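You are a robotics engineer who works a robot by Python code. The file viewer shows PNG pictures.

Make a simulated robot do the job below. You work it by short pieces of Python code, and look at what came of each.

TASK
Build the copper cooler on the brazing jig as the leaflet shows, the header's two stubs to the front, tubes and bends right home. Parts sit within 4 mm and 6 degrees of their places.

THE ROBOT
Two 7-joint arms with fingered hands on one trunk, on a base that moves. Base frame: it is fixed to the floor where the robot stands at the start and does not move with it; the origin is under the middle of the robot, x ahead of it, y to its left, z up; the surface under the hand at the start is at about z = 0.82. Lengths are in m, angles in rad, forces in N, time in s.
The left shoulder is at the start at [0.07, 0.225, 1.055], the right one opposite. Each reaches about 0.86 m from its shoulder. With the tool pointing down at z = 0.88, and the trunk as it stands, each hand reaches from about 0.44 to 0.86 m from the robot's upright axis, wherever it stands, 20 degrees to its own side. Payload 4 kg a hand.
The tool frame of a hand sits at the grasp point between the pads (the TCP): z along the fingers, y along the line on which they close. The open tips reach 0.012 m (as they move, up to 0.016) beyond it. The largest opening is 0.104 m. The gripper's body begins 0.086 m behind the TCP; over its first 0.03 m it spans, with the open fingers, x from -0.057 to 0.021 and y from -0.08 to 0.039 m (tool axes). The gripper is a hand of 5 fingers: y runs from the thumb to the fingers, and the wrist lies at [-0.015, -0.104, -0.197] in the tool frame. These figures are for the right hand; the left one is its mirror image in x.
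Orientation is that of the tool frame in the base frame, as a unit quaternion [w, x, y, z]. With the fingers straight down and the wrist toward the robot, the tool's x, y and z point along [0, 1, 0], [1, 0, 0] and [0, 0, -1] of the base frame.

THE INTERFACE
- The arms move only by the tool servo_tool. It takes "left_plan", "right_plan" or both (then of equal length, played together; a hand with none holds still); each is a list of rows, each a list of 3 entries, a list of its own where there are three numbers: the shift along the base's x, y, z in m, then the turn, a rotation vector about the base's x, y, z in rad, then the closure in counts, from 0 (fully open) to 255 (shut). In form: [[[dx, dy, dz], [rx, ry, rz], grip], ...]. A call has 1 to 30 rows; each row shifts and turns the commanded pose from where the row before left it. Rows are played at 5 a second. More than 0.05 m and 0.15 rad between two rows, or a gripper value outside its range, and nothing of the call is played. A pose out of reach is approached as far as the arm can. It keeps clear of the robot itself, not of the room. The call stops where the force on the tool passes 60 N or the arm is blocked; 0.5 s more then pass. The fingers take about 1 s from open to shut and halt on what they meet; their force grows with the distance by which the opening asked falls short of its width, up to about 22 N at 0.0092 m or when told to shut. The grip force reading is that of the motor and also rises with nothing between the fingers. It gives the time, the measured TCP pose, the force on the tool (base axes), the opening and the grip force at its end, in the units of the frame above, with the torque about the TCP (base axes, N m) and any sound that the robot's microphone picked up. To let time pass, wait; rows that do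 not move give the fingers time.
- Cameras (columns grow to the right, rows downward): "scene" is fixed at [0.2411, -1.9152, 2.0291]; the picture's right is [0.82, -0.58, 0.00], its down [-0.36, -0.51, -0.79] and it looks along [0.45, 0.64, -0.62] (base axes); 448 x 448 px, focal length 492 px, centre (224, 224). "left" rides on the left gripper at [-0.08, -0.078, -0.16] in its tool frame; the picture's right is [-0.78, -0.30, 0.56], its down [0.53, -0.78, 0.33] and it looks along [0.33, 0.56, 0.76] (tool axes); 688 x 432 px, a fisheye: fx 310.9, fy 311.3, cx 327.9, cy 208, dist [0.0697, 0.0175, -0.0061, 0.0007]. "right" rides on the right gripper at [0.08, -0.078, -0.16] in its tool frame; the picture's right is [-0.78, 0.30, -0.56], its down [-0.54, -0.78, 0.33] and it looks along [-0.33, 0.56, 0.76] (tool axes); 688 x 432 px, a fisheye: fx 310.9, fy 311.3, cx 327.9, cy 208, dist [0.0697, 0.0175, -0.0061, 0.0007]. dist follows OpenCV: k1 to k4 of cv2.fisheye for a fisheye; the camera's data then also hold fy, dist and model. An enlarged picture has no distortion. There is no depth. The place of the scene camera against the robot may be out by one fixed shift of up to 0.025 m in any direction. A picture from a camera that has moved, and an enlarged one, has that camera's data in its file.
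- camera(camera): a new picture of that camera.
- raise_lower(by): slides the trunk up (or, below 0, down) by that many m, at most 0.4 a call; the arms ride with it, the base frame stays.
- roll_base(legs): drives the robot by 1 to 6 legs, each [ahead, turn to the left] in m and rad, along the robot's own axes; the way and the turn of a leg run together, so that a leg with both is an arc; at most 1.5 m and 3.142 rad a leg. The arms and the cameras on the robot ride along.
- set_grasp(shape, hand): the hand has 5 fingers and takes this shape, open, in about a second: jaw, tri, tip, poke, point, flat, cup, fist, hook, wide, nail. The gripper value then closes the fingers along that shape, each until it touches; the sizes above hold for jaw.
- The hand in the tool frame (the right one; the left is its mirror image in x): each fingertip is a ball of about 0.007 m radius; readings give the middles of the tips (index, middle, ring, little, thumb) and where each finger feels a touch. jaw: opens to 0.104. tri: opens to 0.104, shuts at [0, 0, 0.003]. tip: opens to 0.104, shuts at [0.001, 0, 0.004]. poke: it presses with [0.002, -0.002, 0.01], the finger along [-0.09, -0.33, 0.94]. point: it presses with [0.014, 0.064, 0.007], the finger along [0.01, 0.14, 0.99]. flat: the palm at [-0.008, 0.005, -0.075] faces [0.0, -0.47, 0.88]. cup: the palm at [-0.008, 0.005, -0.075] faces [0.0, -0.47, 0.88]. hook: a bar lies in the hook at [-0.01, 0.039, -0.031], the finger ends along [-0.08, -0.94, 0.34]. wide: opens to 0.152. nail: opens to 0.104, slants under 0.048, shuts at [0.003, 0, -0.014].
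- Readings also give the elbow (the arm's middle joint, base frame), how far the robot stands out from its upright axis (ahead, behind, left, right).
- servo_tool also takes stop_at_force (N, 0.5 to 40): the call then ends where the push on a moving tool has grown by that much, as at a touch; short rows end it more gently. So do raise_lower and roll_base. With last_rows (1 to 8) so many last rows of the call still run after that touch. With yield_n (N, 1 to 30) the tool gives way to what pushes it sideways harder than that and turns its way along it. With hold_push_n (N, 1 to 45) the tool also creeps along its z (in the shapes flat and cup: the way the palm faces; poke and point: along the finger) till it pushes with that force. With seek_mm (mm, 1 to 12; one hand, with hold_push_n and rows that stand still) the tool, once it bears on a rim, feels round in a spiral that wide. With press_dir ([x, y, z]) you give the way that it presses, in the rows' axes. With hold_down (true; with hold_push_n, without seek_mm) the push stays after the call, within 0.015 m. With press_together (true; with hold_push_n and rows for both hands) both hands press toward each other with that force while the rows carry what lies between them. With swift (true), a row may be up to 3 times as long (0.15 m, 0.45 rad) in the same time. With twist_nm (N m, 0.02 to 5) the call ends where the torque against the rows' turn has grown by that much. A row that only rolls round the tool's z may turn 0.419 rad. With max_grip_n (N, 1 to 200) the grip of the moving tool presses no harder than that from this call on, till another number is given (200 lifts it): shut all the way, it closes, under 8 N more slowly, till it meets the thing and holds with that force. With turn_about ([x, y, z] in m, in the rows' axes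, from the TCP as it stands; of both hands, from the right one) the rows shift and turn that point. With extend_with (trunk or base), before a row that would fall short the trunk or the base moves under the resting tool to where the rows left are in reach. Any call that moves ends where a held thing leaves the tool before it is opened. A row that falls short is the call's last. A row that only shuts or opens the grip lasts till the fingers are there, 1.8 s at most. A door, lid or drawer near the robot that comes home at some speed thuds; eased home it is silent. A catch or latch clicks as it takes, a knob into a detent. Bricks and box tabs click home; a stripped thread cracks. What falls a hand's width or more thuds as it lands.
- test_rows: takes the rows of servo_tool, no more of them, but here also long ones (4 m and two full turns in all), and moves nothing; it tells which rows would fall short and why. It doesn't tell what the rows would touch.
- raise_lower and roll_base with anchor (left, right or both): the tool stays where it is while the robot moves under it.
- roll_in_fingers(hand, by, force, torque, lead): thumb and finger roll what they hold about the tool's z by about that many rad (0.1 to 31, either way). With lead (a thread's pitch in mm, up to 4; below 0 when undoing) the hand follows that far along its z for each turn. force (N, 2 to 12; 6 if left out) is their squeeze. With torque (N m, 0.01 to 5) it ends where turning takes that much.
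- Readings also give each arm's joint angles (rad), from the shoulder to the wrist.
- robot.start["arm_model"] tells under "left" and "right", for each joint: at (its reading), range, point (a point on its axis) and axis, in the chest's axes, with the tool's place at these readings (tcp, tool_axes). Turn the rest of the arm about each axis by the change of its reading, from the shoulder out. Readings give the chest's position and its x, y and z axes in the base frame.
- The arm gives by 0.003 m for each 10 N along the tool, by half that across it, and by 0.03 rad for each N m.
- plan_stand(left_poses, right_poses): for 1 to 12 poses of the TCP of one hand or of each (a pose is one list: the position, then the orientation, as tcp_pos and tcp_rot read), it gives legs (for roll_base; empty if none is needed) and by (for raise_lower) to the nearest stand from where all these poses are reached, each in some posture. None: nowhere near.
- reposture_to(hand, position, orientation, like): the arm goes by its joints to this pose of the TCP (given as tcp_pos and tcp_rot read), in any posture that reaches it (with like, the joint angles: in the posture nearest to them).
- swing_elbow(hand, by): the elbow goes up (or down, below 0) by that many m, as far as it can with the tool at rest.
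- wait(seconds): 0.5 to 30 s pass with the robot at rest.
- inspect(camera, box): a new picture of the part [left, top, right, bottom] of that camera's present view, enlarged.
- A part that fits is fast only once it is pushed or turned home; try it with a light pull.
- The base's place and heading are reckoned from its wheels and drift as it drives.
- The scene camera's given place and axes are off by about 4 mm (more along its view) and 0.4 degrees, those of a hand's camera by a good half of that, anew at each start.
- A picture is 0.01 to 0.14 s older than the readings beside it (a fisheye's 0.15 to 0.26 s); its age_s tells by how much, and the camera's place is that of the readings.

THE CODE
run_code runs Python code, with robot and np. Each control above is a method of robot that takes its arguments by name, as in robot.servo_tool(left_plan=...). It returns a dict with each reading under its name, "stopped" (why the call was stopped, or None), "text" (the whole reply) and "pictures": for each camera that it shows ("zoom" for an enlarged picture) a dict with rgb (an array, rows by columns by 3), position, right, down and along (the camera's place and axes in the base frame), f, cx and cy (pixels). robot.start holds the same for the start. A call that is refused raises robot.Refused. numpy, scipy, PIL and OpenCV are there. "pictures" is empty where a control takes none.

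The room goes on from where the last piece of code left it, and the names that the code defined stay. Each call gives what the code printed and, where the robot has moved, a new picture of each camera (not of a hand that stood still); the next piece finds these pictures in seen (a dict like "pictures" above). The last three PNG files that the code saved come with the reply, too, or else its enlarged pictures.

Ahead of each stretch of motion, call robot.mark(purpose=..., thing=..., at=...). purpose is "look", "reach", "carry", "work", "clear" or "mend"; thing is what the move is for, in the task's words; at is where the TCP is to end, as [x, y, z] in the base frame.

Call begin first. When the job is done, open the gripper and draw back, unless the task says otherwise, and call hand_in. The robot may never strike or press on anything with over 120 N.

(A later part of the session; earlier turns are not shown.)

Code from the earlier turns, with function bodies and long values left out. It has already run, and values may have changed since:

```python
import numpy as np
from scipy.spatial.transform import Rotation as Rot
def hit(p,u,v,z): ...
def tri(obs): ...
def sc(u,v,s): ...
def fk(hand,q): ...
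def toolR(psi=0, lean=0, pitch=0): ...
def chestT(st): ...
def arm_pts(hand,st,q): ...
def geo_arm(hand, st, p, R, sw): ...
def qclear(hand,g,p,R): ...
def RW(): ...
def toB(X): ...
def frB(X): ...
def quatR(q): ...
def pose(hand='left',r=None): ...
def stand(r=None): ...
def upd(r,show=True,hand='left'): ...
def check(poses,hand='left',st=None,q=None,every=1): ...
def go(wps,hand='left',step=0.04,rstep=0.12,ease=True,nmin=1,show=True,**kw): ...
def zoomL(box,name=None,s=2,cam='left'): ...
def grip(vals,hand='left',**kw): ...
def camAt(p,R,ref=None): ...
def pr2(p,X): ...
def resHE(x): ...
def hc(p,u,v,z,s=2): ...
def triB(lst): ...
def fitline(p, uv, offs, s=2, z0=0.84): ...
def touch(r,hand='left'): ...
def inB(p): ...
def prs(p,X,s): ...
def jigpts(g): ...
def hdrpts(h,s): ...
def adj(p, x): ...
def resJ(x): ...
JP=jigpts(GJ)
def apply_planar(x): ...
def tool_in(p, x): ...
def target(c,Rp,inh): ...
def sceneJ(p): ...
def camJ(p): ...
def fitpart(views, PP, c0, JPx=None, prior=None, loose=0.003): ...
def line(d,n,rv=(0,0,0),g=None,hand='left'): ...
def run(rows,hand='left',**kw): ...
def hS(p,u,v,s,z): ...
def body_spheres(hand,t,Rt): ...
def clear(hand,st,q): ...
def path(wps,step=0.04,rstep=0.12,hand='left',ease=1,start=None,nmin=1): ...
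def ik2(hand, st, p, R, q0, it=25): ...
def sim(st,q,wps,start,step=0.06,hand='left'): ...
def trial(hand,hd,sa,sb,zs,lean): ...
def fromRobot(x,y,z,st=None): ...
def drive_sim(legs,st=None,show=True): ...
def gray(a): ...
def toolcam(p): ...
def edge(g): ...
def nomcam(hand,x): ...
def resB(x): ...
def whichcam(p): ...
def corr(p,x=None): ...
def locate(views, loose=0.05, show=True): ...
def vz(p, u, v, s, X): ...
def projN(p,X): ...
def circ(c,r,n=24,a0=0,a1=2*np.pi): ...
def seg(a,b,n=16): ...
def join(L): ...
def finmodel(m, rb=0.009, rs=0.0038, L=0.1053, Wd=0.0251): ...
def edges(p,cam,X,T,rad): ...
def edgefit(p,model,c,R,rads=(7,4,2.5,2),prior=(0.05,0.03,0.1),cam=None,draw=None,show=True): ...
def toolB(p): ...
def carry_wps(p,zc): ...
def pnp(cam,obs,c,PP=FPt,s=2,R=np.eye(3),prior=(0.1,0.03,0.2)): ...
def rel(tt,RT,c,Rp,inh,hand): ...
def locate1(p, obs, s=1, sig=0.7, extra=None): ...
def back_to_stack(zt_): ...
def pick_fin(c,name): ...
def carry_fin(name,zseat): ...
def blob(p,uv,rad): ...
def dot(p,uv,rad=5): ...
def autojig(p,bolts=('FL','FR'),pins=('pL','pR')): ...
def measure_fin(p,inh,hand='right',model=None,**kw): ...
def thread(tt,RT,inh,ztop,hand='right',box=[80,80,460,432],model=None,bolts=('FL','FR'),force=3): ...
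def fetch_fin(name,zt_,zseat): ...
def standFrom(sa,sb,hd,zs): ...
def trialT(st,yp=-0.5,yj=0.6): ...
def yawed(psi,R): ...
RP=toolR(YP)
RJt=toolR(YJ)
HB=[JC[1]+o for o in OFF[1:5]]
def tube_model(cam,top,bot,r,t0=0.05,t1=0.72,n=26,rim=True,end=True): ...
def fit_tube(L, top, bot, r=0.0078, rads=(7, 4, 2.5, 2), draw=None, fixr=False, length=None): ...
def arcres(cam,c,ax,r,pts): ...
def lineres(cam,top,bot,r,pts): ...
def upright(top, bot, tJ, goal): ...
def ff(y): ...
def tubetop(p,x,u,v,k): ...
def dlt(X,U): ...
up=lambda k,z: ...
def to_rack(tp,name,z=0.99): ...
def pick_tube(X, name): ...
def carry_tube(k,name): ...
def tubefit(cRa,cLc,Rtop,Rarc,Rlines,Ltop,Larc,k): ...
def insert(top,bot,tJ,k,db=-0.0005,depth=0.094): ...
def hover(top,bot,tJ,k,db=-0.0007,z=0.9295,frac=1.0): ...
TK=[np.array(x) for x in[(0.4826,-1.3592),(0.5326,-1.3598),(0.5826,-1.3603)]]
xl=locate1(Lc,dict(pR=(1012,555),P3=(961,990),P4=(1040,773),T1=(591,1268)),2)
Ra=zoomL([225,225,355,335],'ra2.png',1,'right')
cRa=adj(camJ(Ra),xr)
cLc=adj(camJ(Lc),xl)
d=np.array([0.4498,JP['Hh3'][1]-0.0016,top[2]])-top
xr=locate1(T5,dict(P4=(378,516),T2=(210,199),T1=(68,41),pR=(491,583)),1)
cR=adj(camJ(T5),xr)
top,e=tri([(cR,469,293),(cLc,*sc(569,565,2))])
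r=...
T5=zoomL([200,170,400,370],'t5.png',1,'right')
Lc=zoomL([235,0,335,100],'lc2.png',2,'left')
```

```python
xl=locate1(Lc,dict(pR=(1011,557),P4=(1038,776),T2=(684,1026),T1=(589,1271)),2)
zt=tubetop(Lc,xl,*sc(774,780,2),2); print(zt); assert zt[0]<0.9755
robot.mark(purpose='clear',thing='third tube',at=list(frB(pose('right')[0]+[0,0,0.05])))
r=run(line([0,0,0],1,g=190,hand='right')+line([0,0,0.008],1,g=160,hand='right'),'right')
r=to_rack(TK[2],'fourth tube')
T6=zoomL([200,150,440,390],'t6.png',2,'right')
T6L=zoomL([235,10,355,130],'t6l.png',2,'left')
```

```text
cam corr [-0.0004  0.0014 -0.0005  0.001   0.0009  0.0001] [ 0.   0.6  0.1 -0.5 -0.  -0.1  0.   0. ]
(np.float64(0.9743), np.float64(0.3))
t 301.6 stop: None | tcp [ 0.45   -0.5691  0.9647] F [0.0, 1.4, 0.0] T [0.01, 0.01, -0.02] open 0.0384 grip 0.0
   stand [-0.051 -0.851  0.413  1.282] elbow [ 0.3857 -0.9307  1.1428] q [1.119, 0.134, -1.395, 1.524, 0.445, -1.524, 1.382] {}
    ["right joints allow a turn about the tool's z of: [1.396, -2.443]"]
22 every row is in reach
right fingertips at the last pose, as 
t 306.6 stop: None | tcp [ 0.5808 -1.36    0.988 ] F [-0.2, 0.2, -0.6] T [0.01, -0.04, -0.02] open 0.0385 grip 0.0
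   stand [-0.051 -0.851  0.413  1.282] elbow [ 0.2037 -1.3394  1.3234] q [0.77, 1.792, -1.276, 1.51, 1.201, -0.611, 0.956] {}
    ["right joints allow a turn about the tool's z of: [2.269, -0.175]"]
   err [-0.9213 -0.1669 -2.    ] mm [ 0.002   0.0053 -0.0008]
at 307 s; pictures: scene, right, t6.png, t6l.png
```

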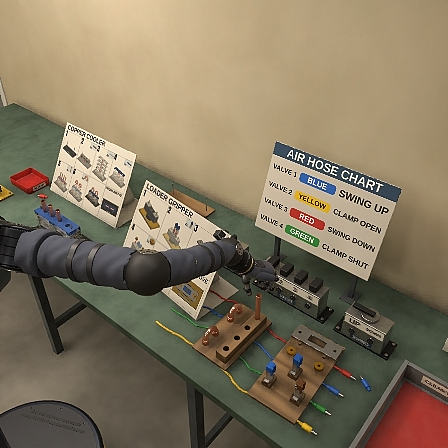

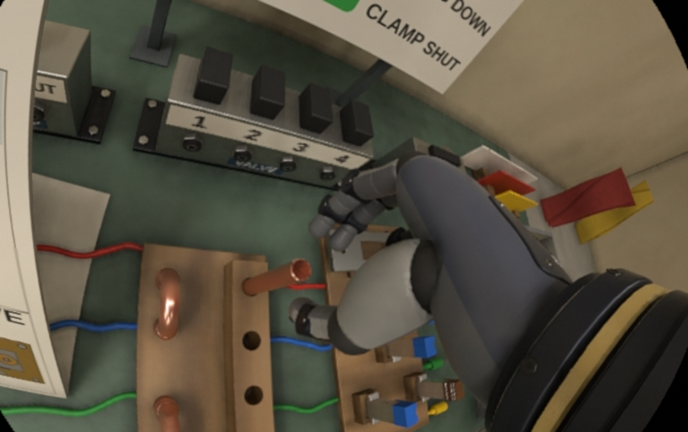

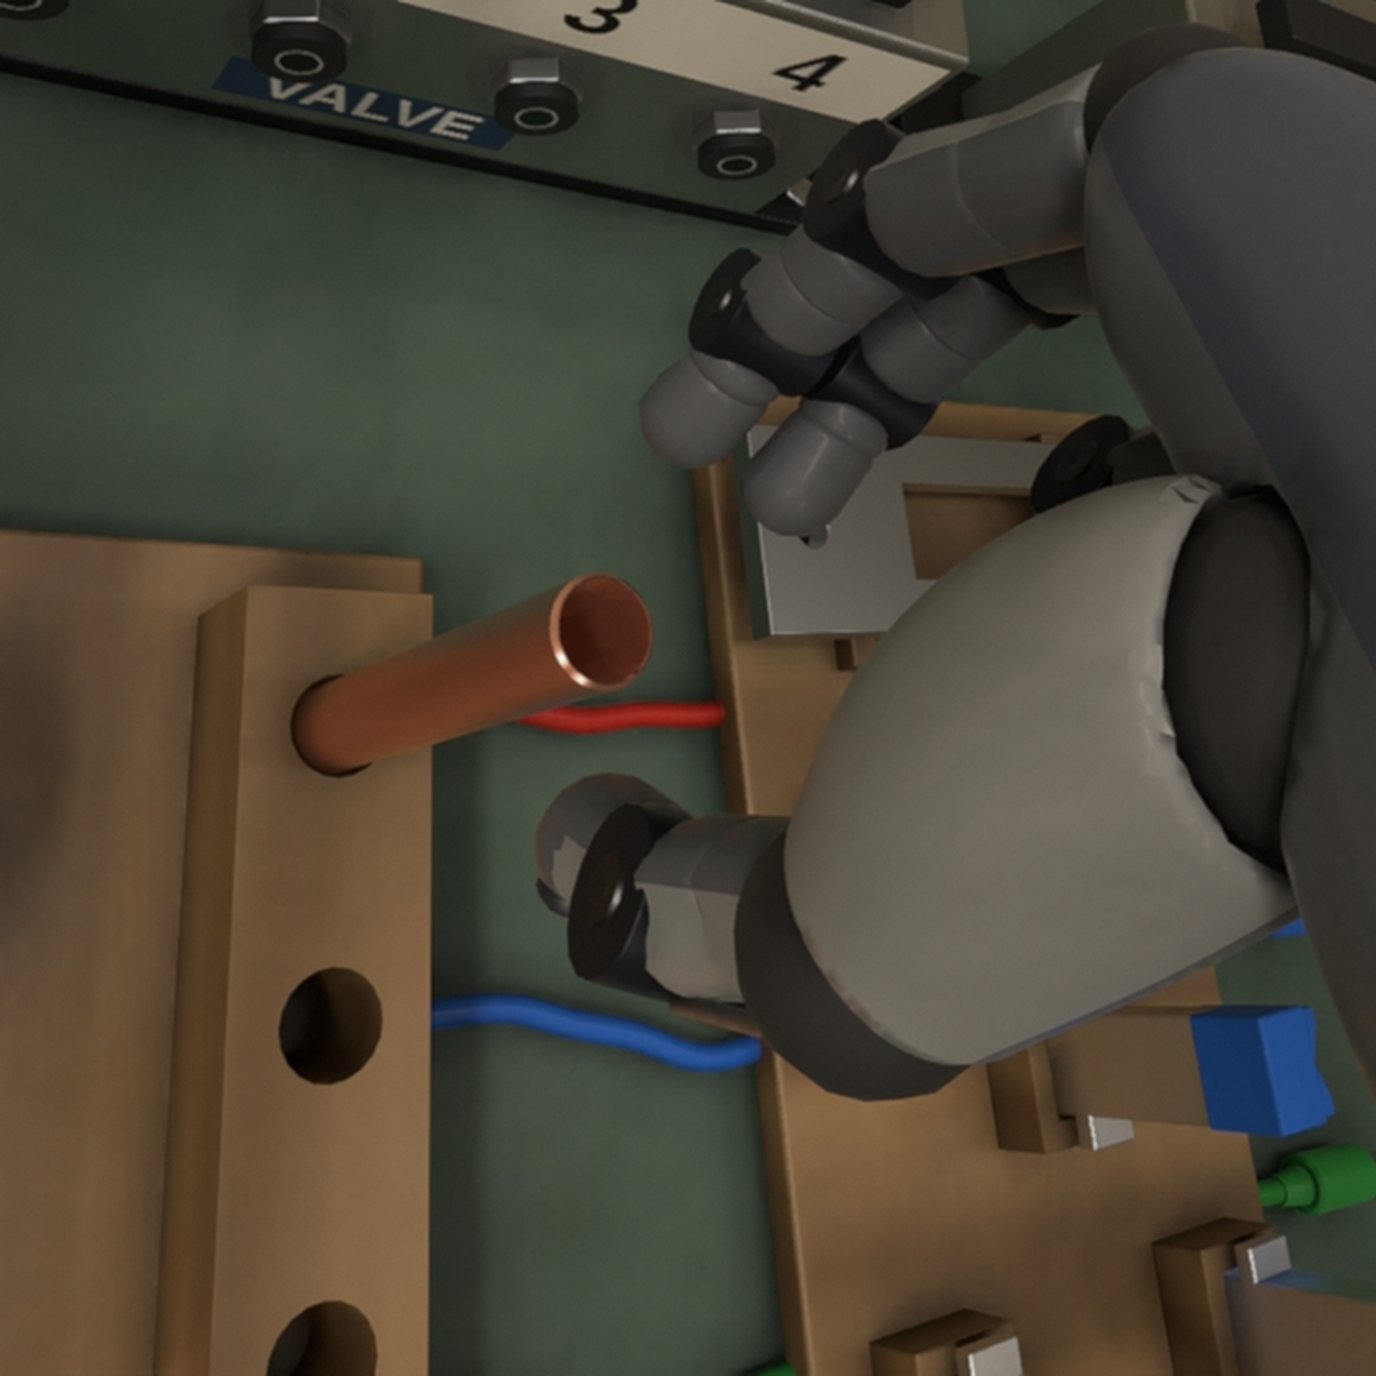

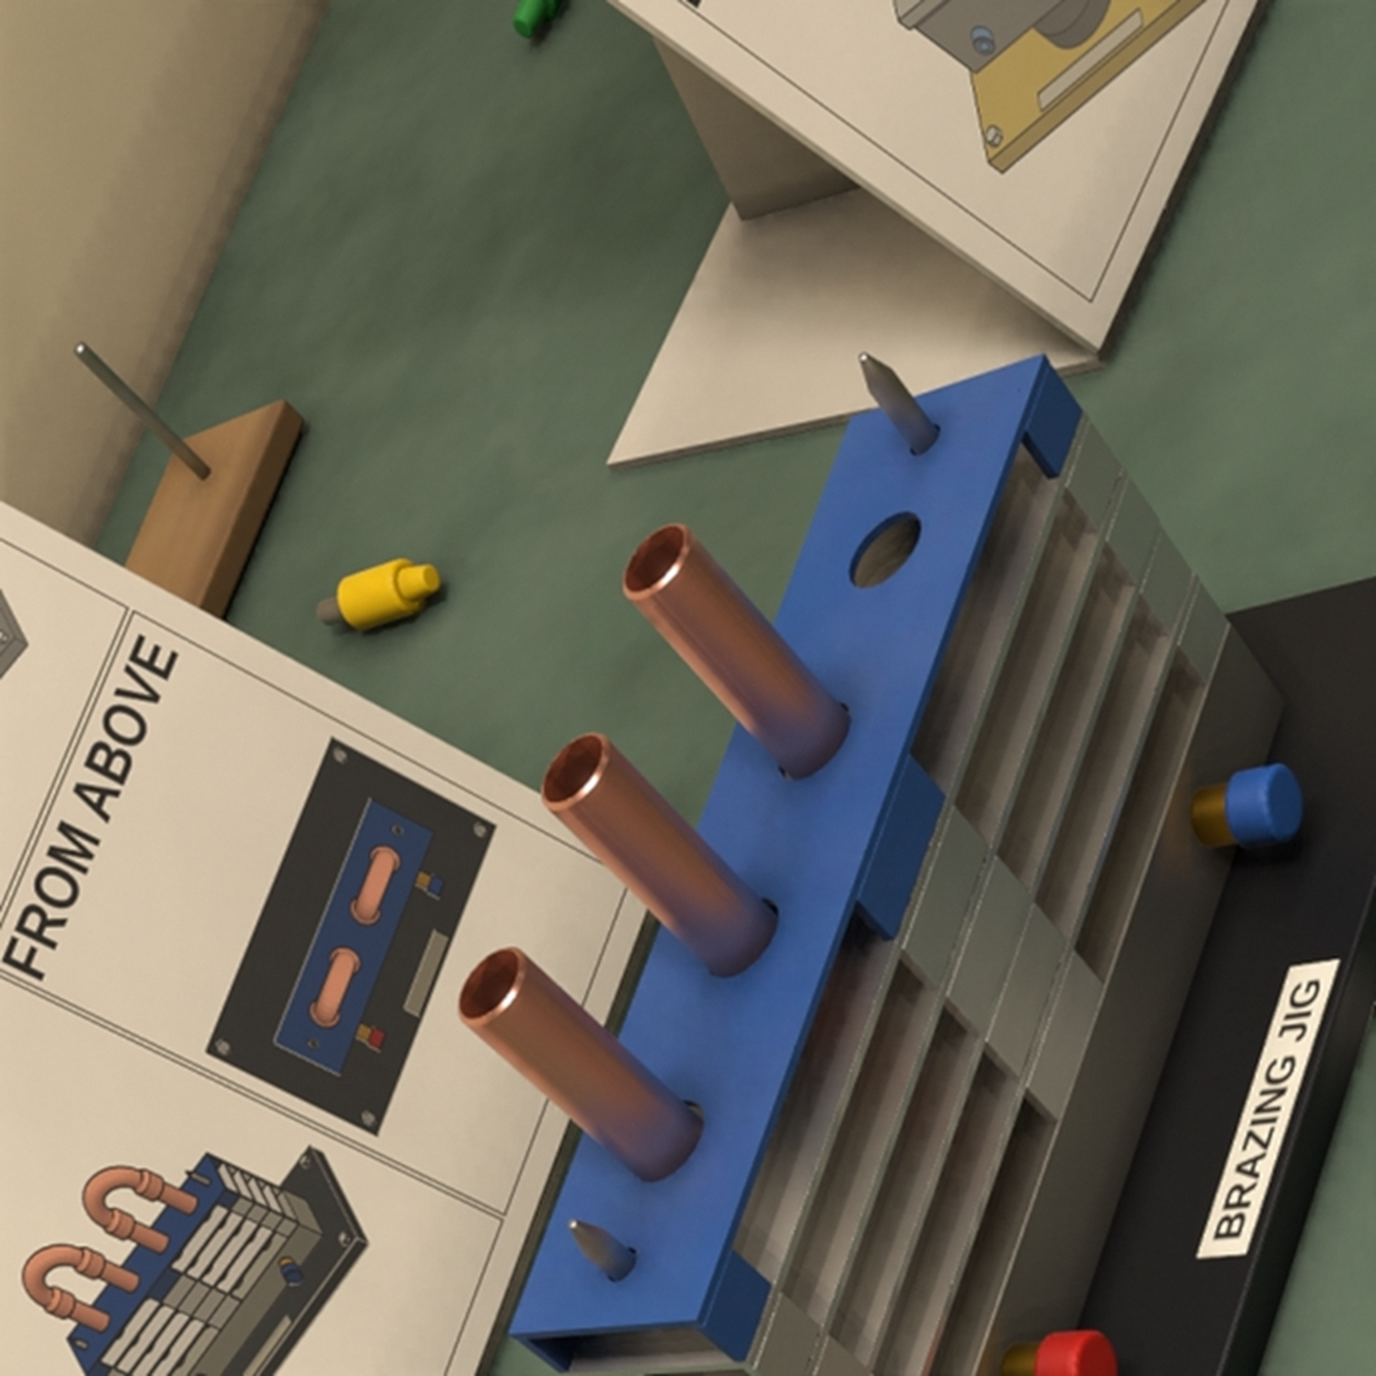

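```python
cT=camJ(T6); tt,RT=toolB(T6)
X=hit(cT,*sc(601,631,2),0.963); Xh=hit(cT,*sc(340,725,2),0.865); print(X,Xh,RT.T@(X-tt))
r=pick_tube((X+Xh)/2+[0,0.0005,0],'fourth tube')
tc=touch(r,'right')[0]; assert tc.count('[')==4
u=np.array([0.45,0.893,0]); kx=np.cross([0,0,1.],u); L_=0.1175
def tl(B,deg,R): 
    Rq=Rot.from_rotvec(kx*np.radians(deg)).as_matrix(); return (np.array(B)+Rq@np.array([0,0,L_]),Rq@R,238)
p,R=pose('right'); H4_=np.array([0.4495,HB[3]-0.001,0])
robot.mark(purpose='carry',thing='fourth tube',at=list(frB([0.45,HB[3],0.958])))
wps=[(p+[0,0,0.03],RP,238),(p+[0,0,0.055],RP,238),([0.55*p[0]+0.45*0.46,-1.30,1.06],RP,238),([0.50,-1.0,1.08],toolR(-0.1),238),tl([0.495,HB[3]-0.11,0.974],3,toolR(0.25)),tl([0.461,HB[3]-0.016,0.962],8,RJt),tl(H4_-0.002*u+[0,0,0.936],9,RJt)]
rows,poses=path(wps,hand='right',step=0.04,ease=3); t_=robot.test_rows(right_plan=rows[:30])['text']; print(len(rows),t_[:30]); assert t_.startswith('every')
r=go(wps,'right',step=0.04,ease=3); print(touch(r,'right'),r['right_fingertips'])
r=upd(robot.wait(seconds=0.5),False,'right')
Ra=zoomL([205,215,355,345],'ra2.png',2,'right')
Lc=zoomL([240,0,340,100],'lc2.png',2,'left')
```

```text
[ 0.5835 -1.3592  0.963 ] [ 0.5834 -1.3592  0.865 ] [0.002  0.0022 0.025 ]
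t 307.9 stop: None | tcp [ 0.5844 -1.3592  0.9525] F [-0.7, 0.2, 0.5] T [0.02, 0.02, 0.03] open 0.036 grip 0.1
   stand [-0.051 -0.851  0.413  1.282] elbow [ 0.2163 -1.3363  1.3107] q [0.74, 1.728, -1.325, 1.461, 1.119, -0.536, 1.047] {'loader': 0.062}
    ["right joints allow a turn about the tool's z of: [2.094, -0.175]"]
   err [ 1.4343 -0.7302  2.5   ] mm [ 0.0043 -0.0047  0.0005]
t 310.0 stop: None | tcp [ 0.5846 -1.3594  0.9524] F [0.0, 0.3, -0.3] T [-0.01, 0.0, -0.01] open 0.0128 grip 13.4
   stand [-0.051 -0.851  0.413  1.282] elbow [ 0.2163 -1.3363  1.3107] q [0.74, 1.728, -1.326, 1.461, 1.115, -0.536, 1.049] {'loader': 0.062}
    ["right joints allow a turn about the tool's z of: [2.094, -0.175]"]
[[0.0077, 0.0082, 0.0022], [-0.0101, 0.0125, 0.003], [-0.0257, -0.0064, -0.0591], [-0.0348, -0.0083, -0.0668], [0.0023, -0.0082, 0.0011]]
['right_touch: [[0.0039, 0.0065, 0.0021], [-0.0078, 0.0092, 0.0036], -, -, [-0.0003, -0.0055, 0.0007]]']
25 every row is in reach
right fi
t 316.2 stop: None | tcp [ 0.4584 -0.5956  1.0516] F [0.4, -0.2, -0.2] T [0.01, 0.01, -0.03] open 0.0098 grip 4.8
   stand [-0.051 -0.851  0.413  1.282] elbow [ 0.4067 -0.9213  1.2079] q [1.332, 0.141, -1.335, 1.51, 0.77, -1.716, 1.255] {}
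    ["right joints allow a turn about the tool's z of: [1.396, -2.269]"]
   err [ 1.5702  1.9761 -0.4535] mm [ 0.003  -0.0009 -0.001 ]
['right_touch: [-, [-0.0068, 0.007, 0.0047], -, -, [-0.0017, -0.0075, 0.0032]]'] [[0.0077, 0.0087, 0.004], [-0.0088, 0.0116, 0.0042], [-0.0251, -0.0056, -0.0637], [-0.0354, -0.0056, -0.0691], [0.0001, -0.0129, 0.0029]]
at 317 s; pictures: scene, right, ra2.png, lc2.png
```

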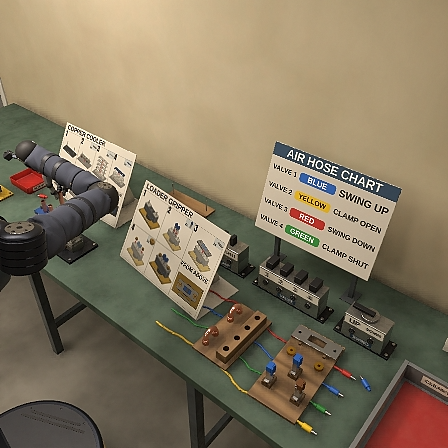

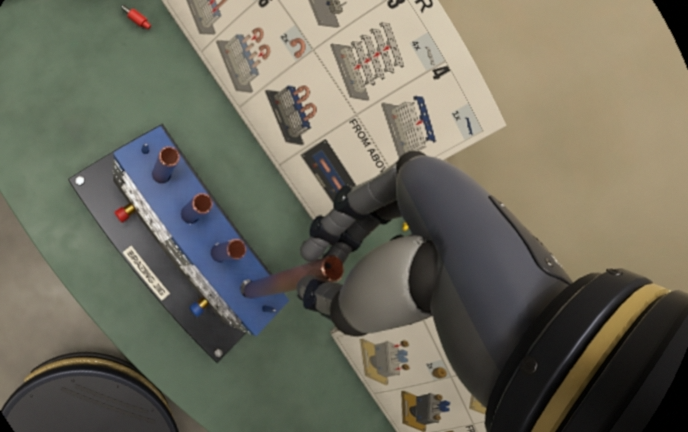

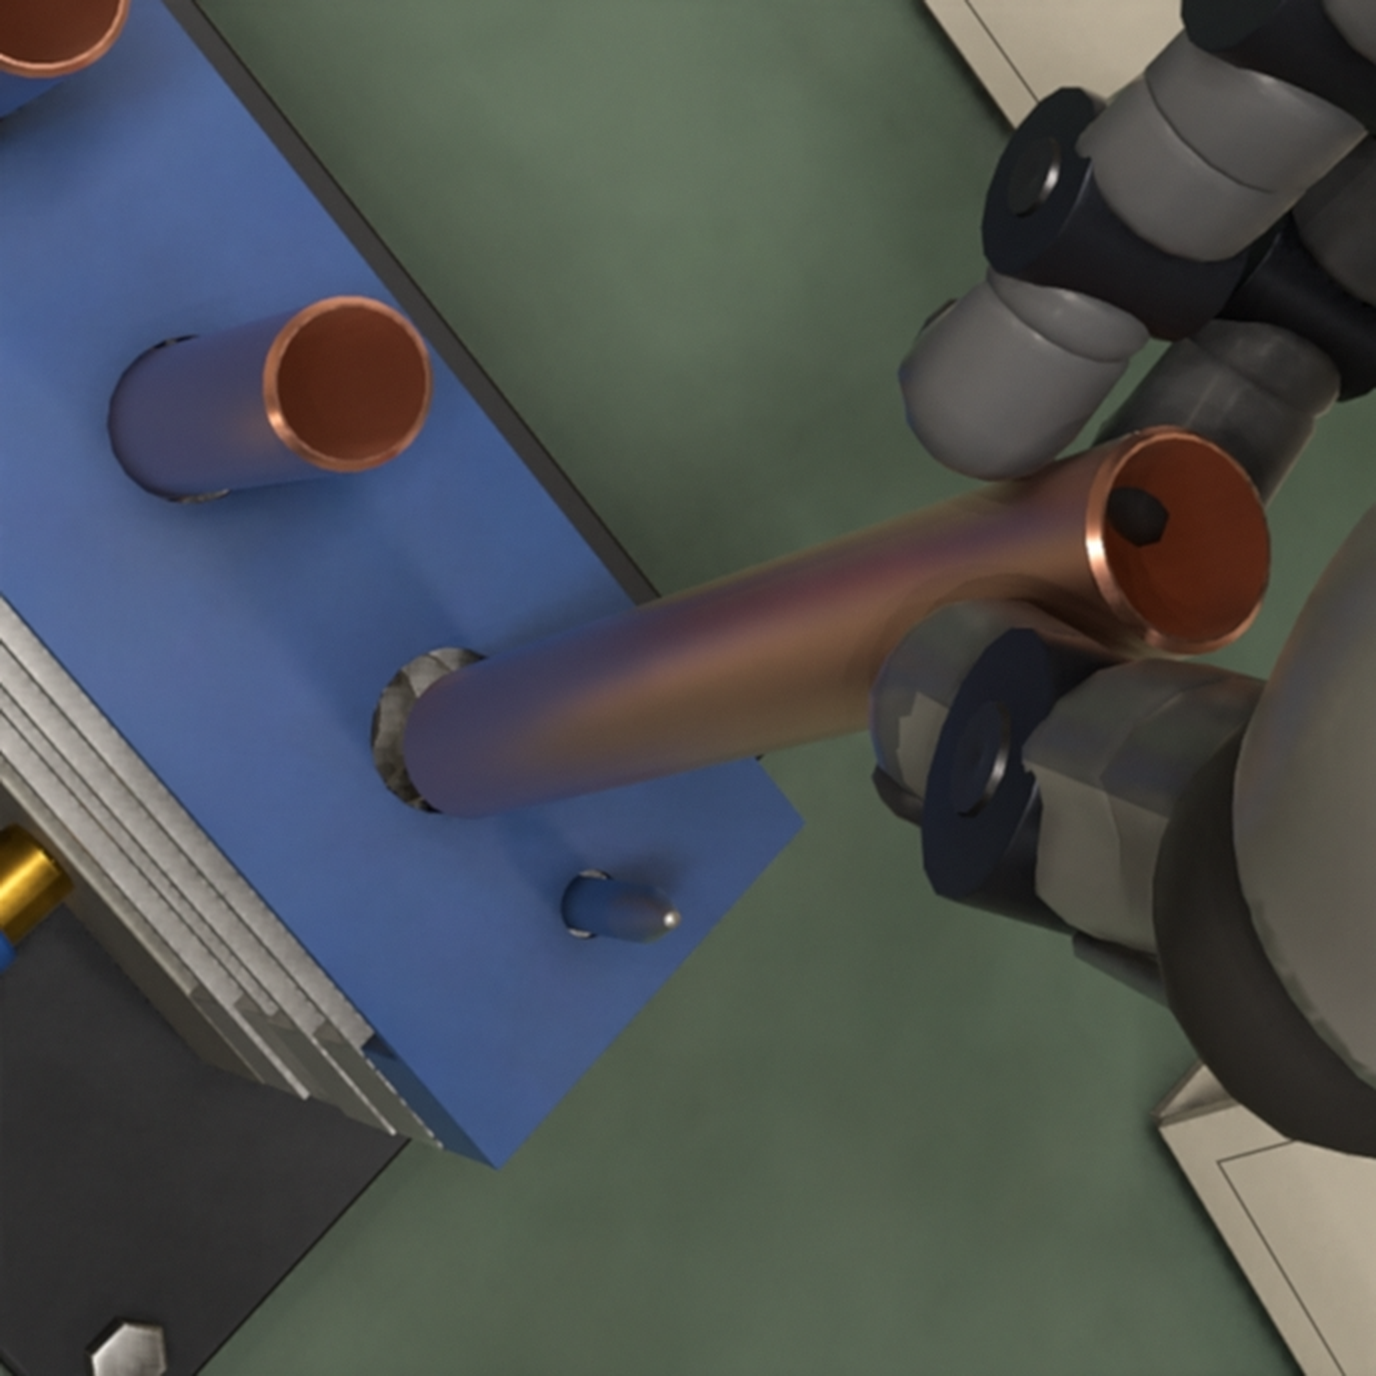

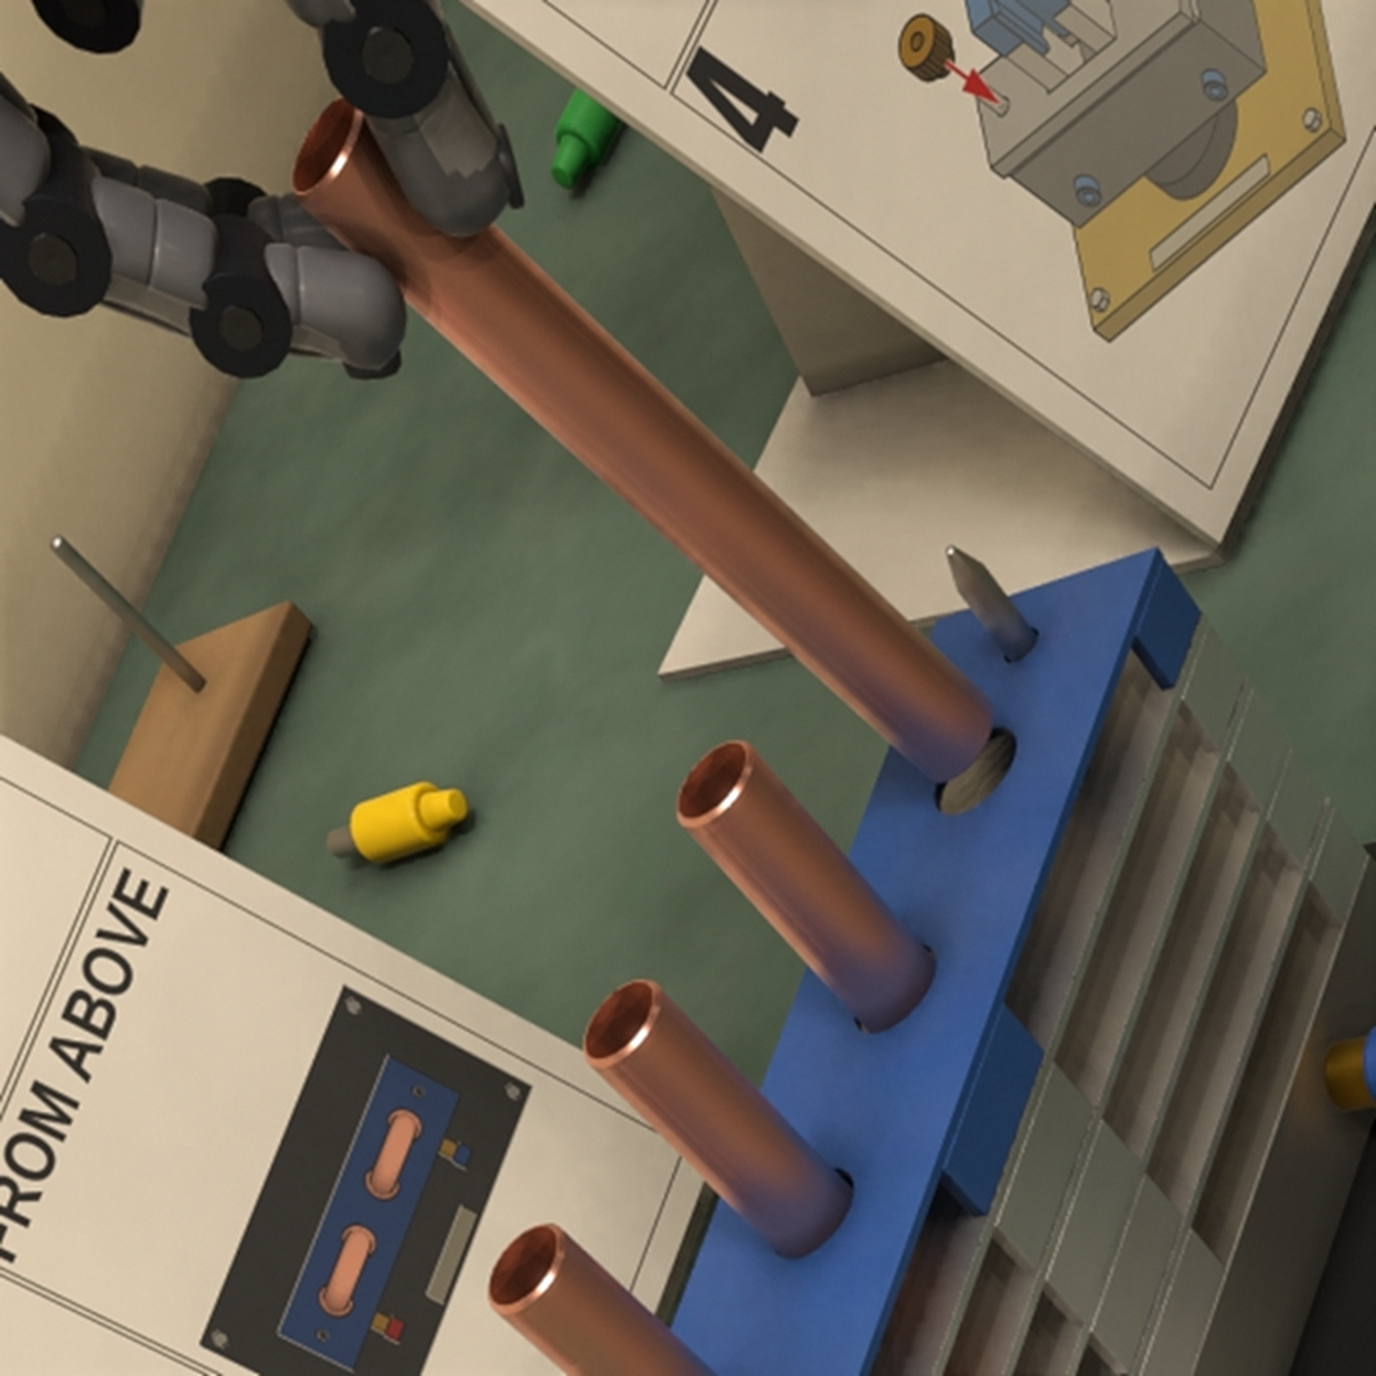

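```python
xl=locate1(Lc,dict(pR=(952,551),T2=(622,1023),T1=(527,1268)),2); cLc=adj(camJ(Lc),xl)
JP['P4']=list(hit(cLc,*sc(976,771,2),0.9267)); print(JP['P4'])
xr=locate1(Ra,dict(pR=(670,918),FR=(128,1355),P4=(443,730)),2); cRa=adj(camJ(Ra),xr)
S2=lambda L:[sc(*q,2) for q in L]
top,bot=tubefit(cRa,cLc,sc(1178,541,2),S2([(406,745),(414,780),(437,808),(472,817),(416,705)]),S2([(487,657),(990,484),(755,757),(640,603),(868,729)]),(329,147),[(993,716),(987,742),(967,767),(941,781)],3)
T3_,e=tri([(cRa,*sc(348,384,2)),(cLc,*sc(715,784,2))]); print('tube3',T3_,e); JP['T3']=list(T3_)
print(tool_in(Ra,xr)[0],pose('right')[0])
```

```text
cam corr [-0.0002  0.0017 -0.0006  0.0013  0.0009  0.0008] [-0.1  0.4  0.1 -0.3  0.1  0.1]
[np.float64(0.450476106832999), np.float64(-0.6116679377655762), np.float64(0.9267)]
  cam corr [ 0.0007  0.0002 -0.0003 -0.0011 -0.      0.0007] [-1.  -0.1  0.4  0.4  0.7 -0.2]
top [ 0.4595 -0.5978  1.0611] bot [ 0.4505 -0.6131  0.9327] 0.1296 [3.9571 6.7538]
[-0.7 -0.2  0.8  0.1 -0.8  0.6  1.5  0.4 -0.5  0.7  0.8  0.7  1.4 -0.5 -0.1  0.7 -1.4  2.5  1.6]
tube3 [ 0.4502 -0.5672  0.9733] [np.float64(8.332007410187231e-05), np.float64(8.332007410181408e-05)]
[ 0.4592 -0.5955  1.0514] [ 0.4584 -0.5956  1.0516]
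at 317 s; pictures: none, as the robot has not moved
```

```python
ax=top-bot; u=np.r_[ax[:2],0]; u/=np.linalg.norm(u); kx=np.cross([0,0,1.],u)
d=np.array(JP['P4'])-0.002*u-bot; d[2]=0.9262-bot[2]; print(d)
rows=line(d*[1,1,0.6],2,hand='right')+line(d*[0,0,0.4],2,hand='right')+line(u*0.009+[0,0,-0.0008],3,kx*0.02,hand='right')
r=run(rows,'right',stop_at_force=4); print(touch(r,'right'),r['right_fingertips'])
Ra=zoomL([205,215,355,345],'ra2.png',2,'right')
Lc=zoomL([240,0,340,100],'lc2.png',2,'left')
```

```text
[-0.0011 -0.0003 -0.0065]
t 318.8 stop: None | tcp [ 0.461  -0.5887  1.0432] F [-0.3, -0.6, -1.0] T [0.02, 0.03, -0.02] open 0.0106 grip 3.1
   stand [-0.051 -0.851  0.413  1.282] elbow [ 0.4047 -0.9137  1.2085] q [1.33, 0.11, -1.34, 1.445, 0.771, -1.703, 1.229] {}
    ["right joints allow a turn about the tool's z of: [1.222, -2.269]"]
['right_touch: [-, [-0.0064, 0.0062, 0.0042], -, -, [-0.0007, -0.0068, 0.0037]]'] [[0.0081, 0.0101, 0.0034], [-0.0078, 0.012, 0.0039], [-0.0249, -0.0066, -0.062], [-0.038, -0.0068, -0.0672], [0.0006, -0.0138, 0.003]]
at 319 s; pictures: scene, right, ra2.png, lc2.png
```

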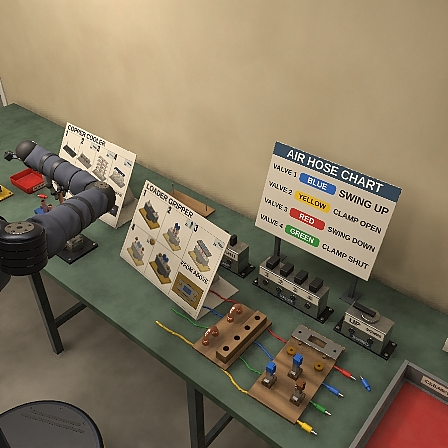

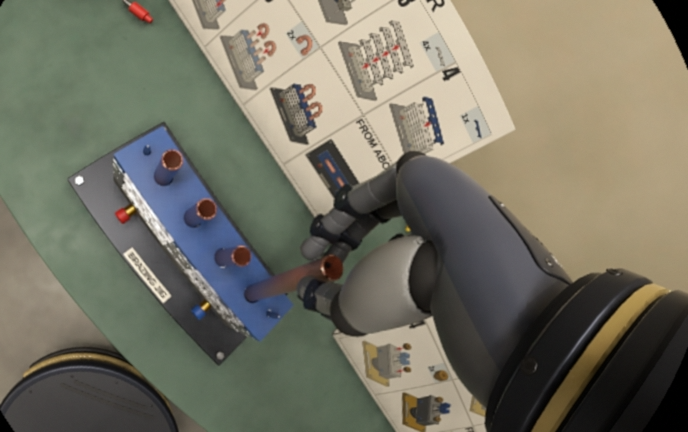

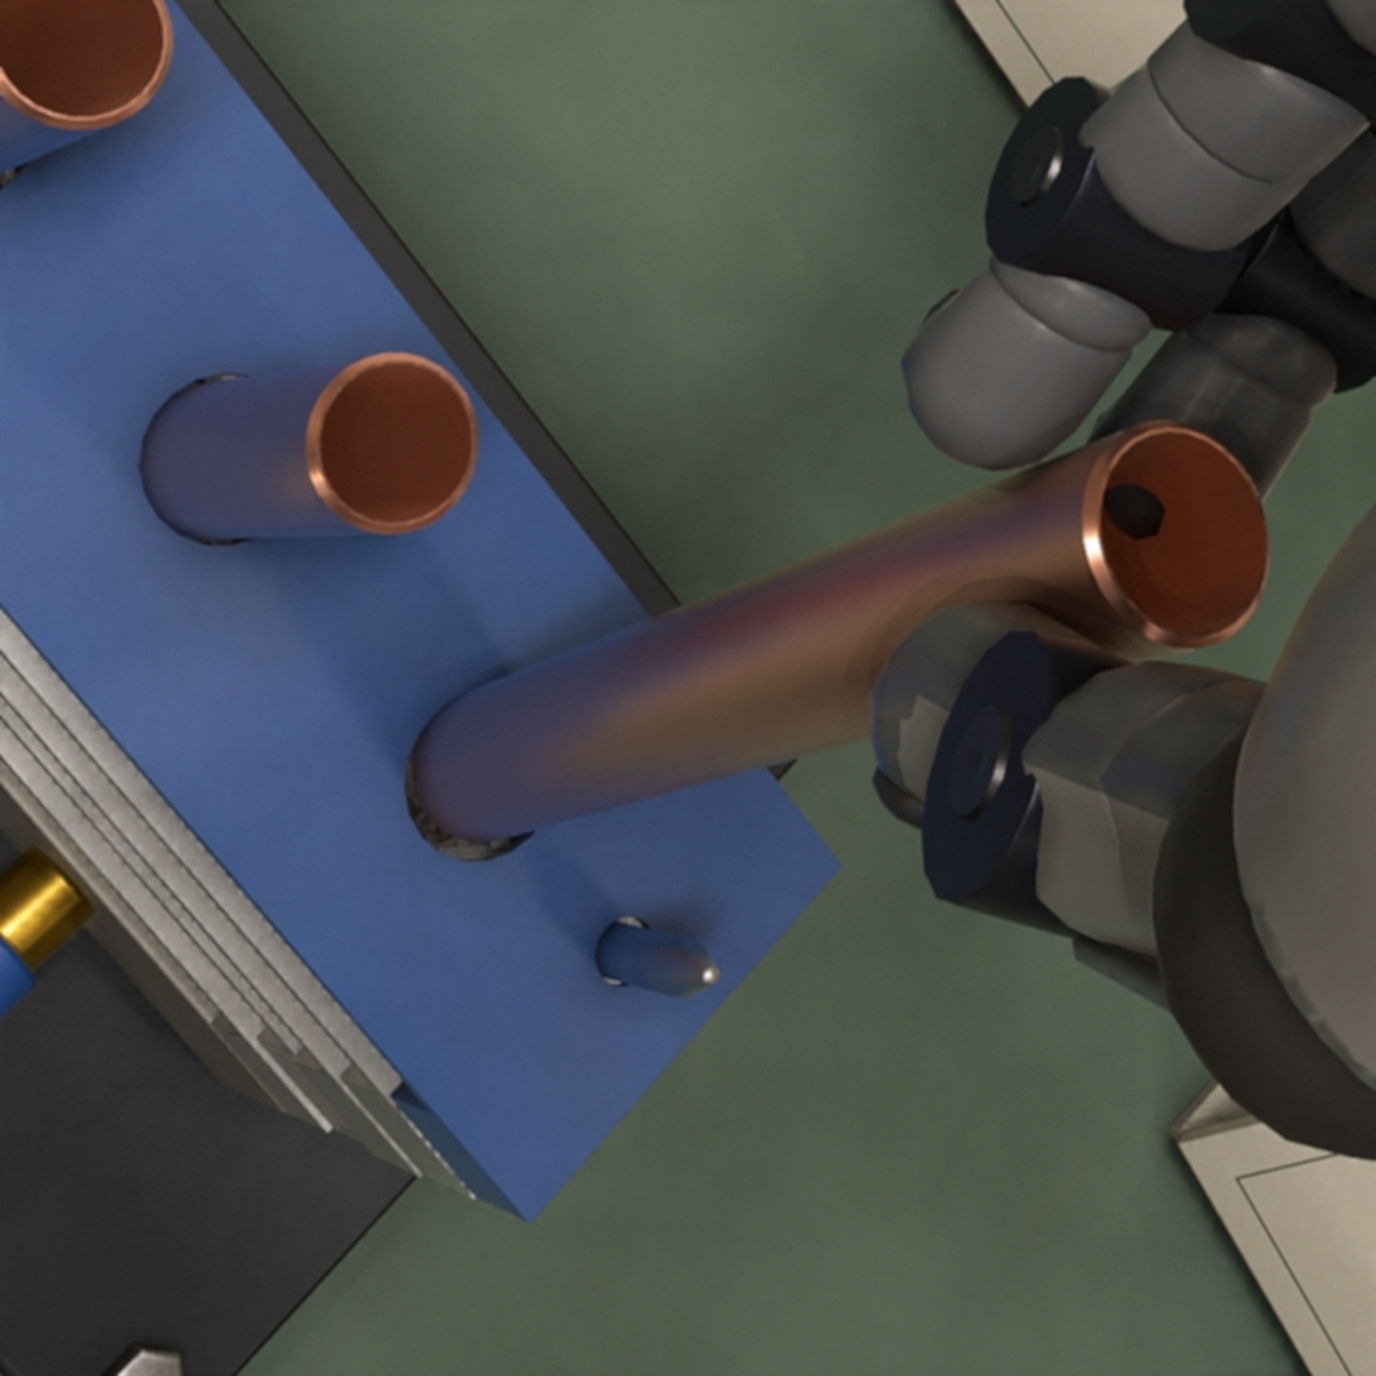

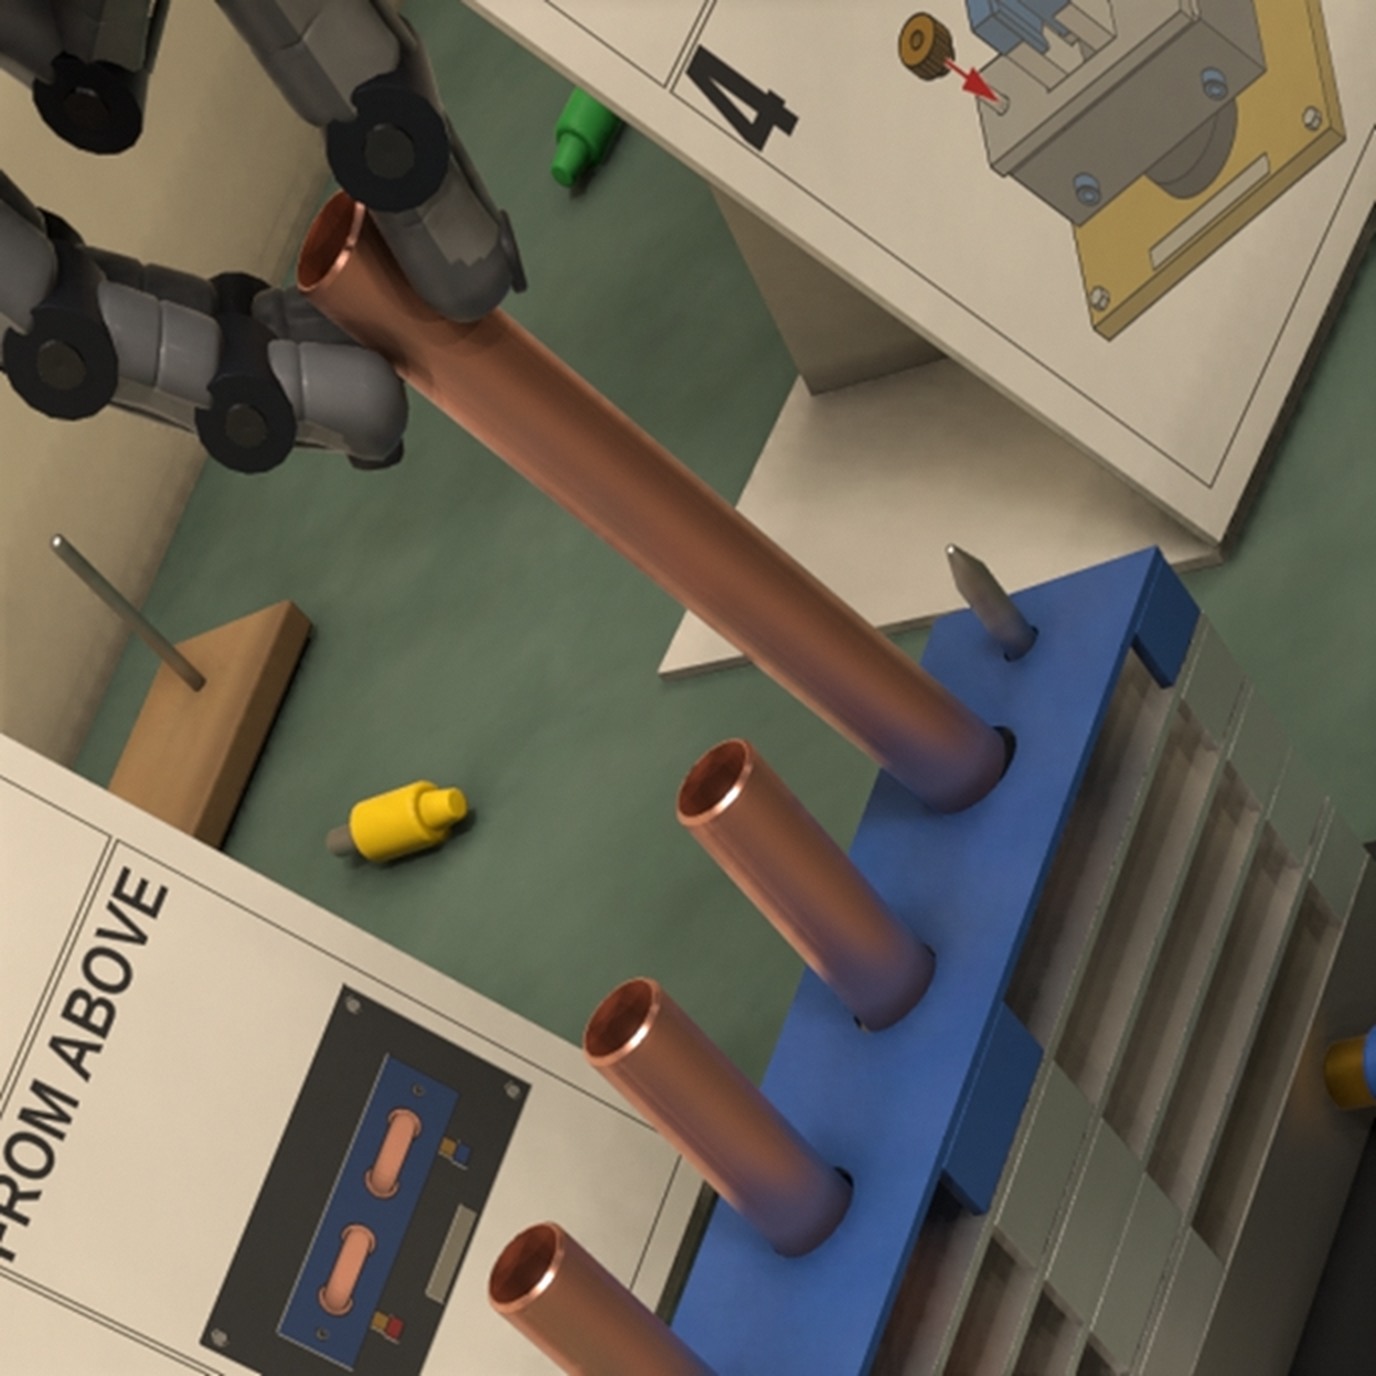

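```python
xr=locate1(Ra,dict(pR=(709,974),T3=(392,443),P4=(477,776)),2); cRa=adj(camJ(Ra),xr)
top,e=tri([(cRa,*sc(1175,535,2)),(cLc,*sc(334,240,2))]); hole=np.array(JP['P4']); ax=top-hole; ax/=np.linalg.norm(ax); print(top,e,np.degrees(ax[:2]))
gp=top-0.012*ax; back=np.r_[0.4503-gp[0],-0.6119-gp[1],0]; rv=-kx*np.radians(9.6); print(back)
rows=[[list(map(float,RW()@(back*w+[0,0,dz]))),list(map(float,RW()@(rv*w))),238] for w,dz in((0.05,-0.002),(0.17,-0.001),(0.28,-0.0007),(0.3,-0.0007),(0.2,-0.0015))]
r=run(rows+line([0,0,-0.003],1,hand='right')+line([0,0,-0.081],18,hand='right'),'right',stop_at_force=3.2); print(touch(r,'right'),r['right_fingertips'])
Ra=zoomL([205,215,355,345],'ra2.png',2,'right')
Lc=zoomL([240,0,340,100],'lc2.png',2,'left')
```

```text
cam corr [ 0.0004 -0.0016 -0.0004 -0.0001 -0.0003 -0.0008] [-0.8 -0.  -0.1  0.1  0.9 -0.1]
[ 0.4625 -0.5906  1.0542] [np.float64(0.0004965144250503245), np.float64(0.0004965144250503738)] [5.3307 9.3057]
[-0.0111 -0.0194  0.    ]
t 324.2 stop: stopped in row 24 (right hand): the force on the tool changed by as much as was asked; the commanded pose now lies on the row's line, as far along as the tool got | tcp [ 0.4508 -0.6082  0.9612] F [-0.6, -0.6, -0.9] T [-0.01, -0.03, -0.01] open 0.0105 grip 6.6
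   stand [-0.051 -0.851  0.413  1.282] elbow [ 0.4005 -0.962   1.1572] q [1.166, 0.246, -1.454, 1.641, 0.543, -1.529, 1.424] {}
    ["right joints allow a turn about the tool's z of: [1.745, -2.793]", "stopped in row 24 (right hand): the force on the tool changed by as much as was asked; the commanded pose now lies on the row's line, as far along as the tool got"]
['right_touch: [[0.0026, 0.0045, 0.0034], [-0.0062, 0.0082, 0.004], -, -, [-0.0014, -0.0067, 0.003]]'] [[0.0081, 0.009, 0.0028], [-0.0092, 0.011, 0.0039], [-0.0249, -0.0042, -0.0647], [-0.0374, -0.006, -0.0696], [-0.0002, -0.0136, 0.0024]]
at 324 s; pictures: scene, right, ra2.png, lc2.png
```

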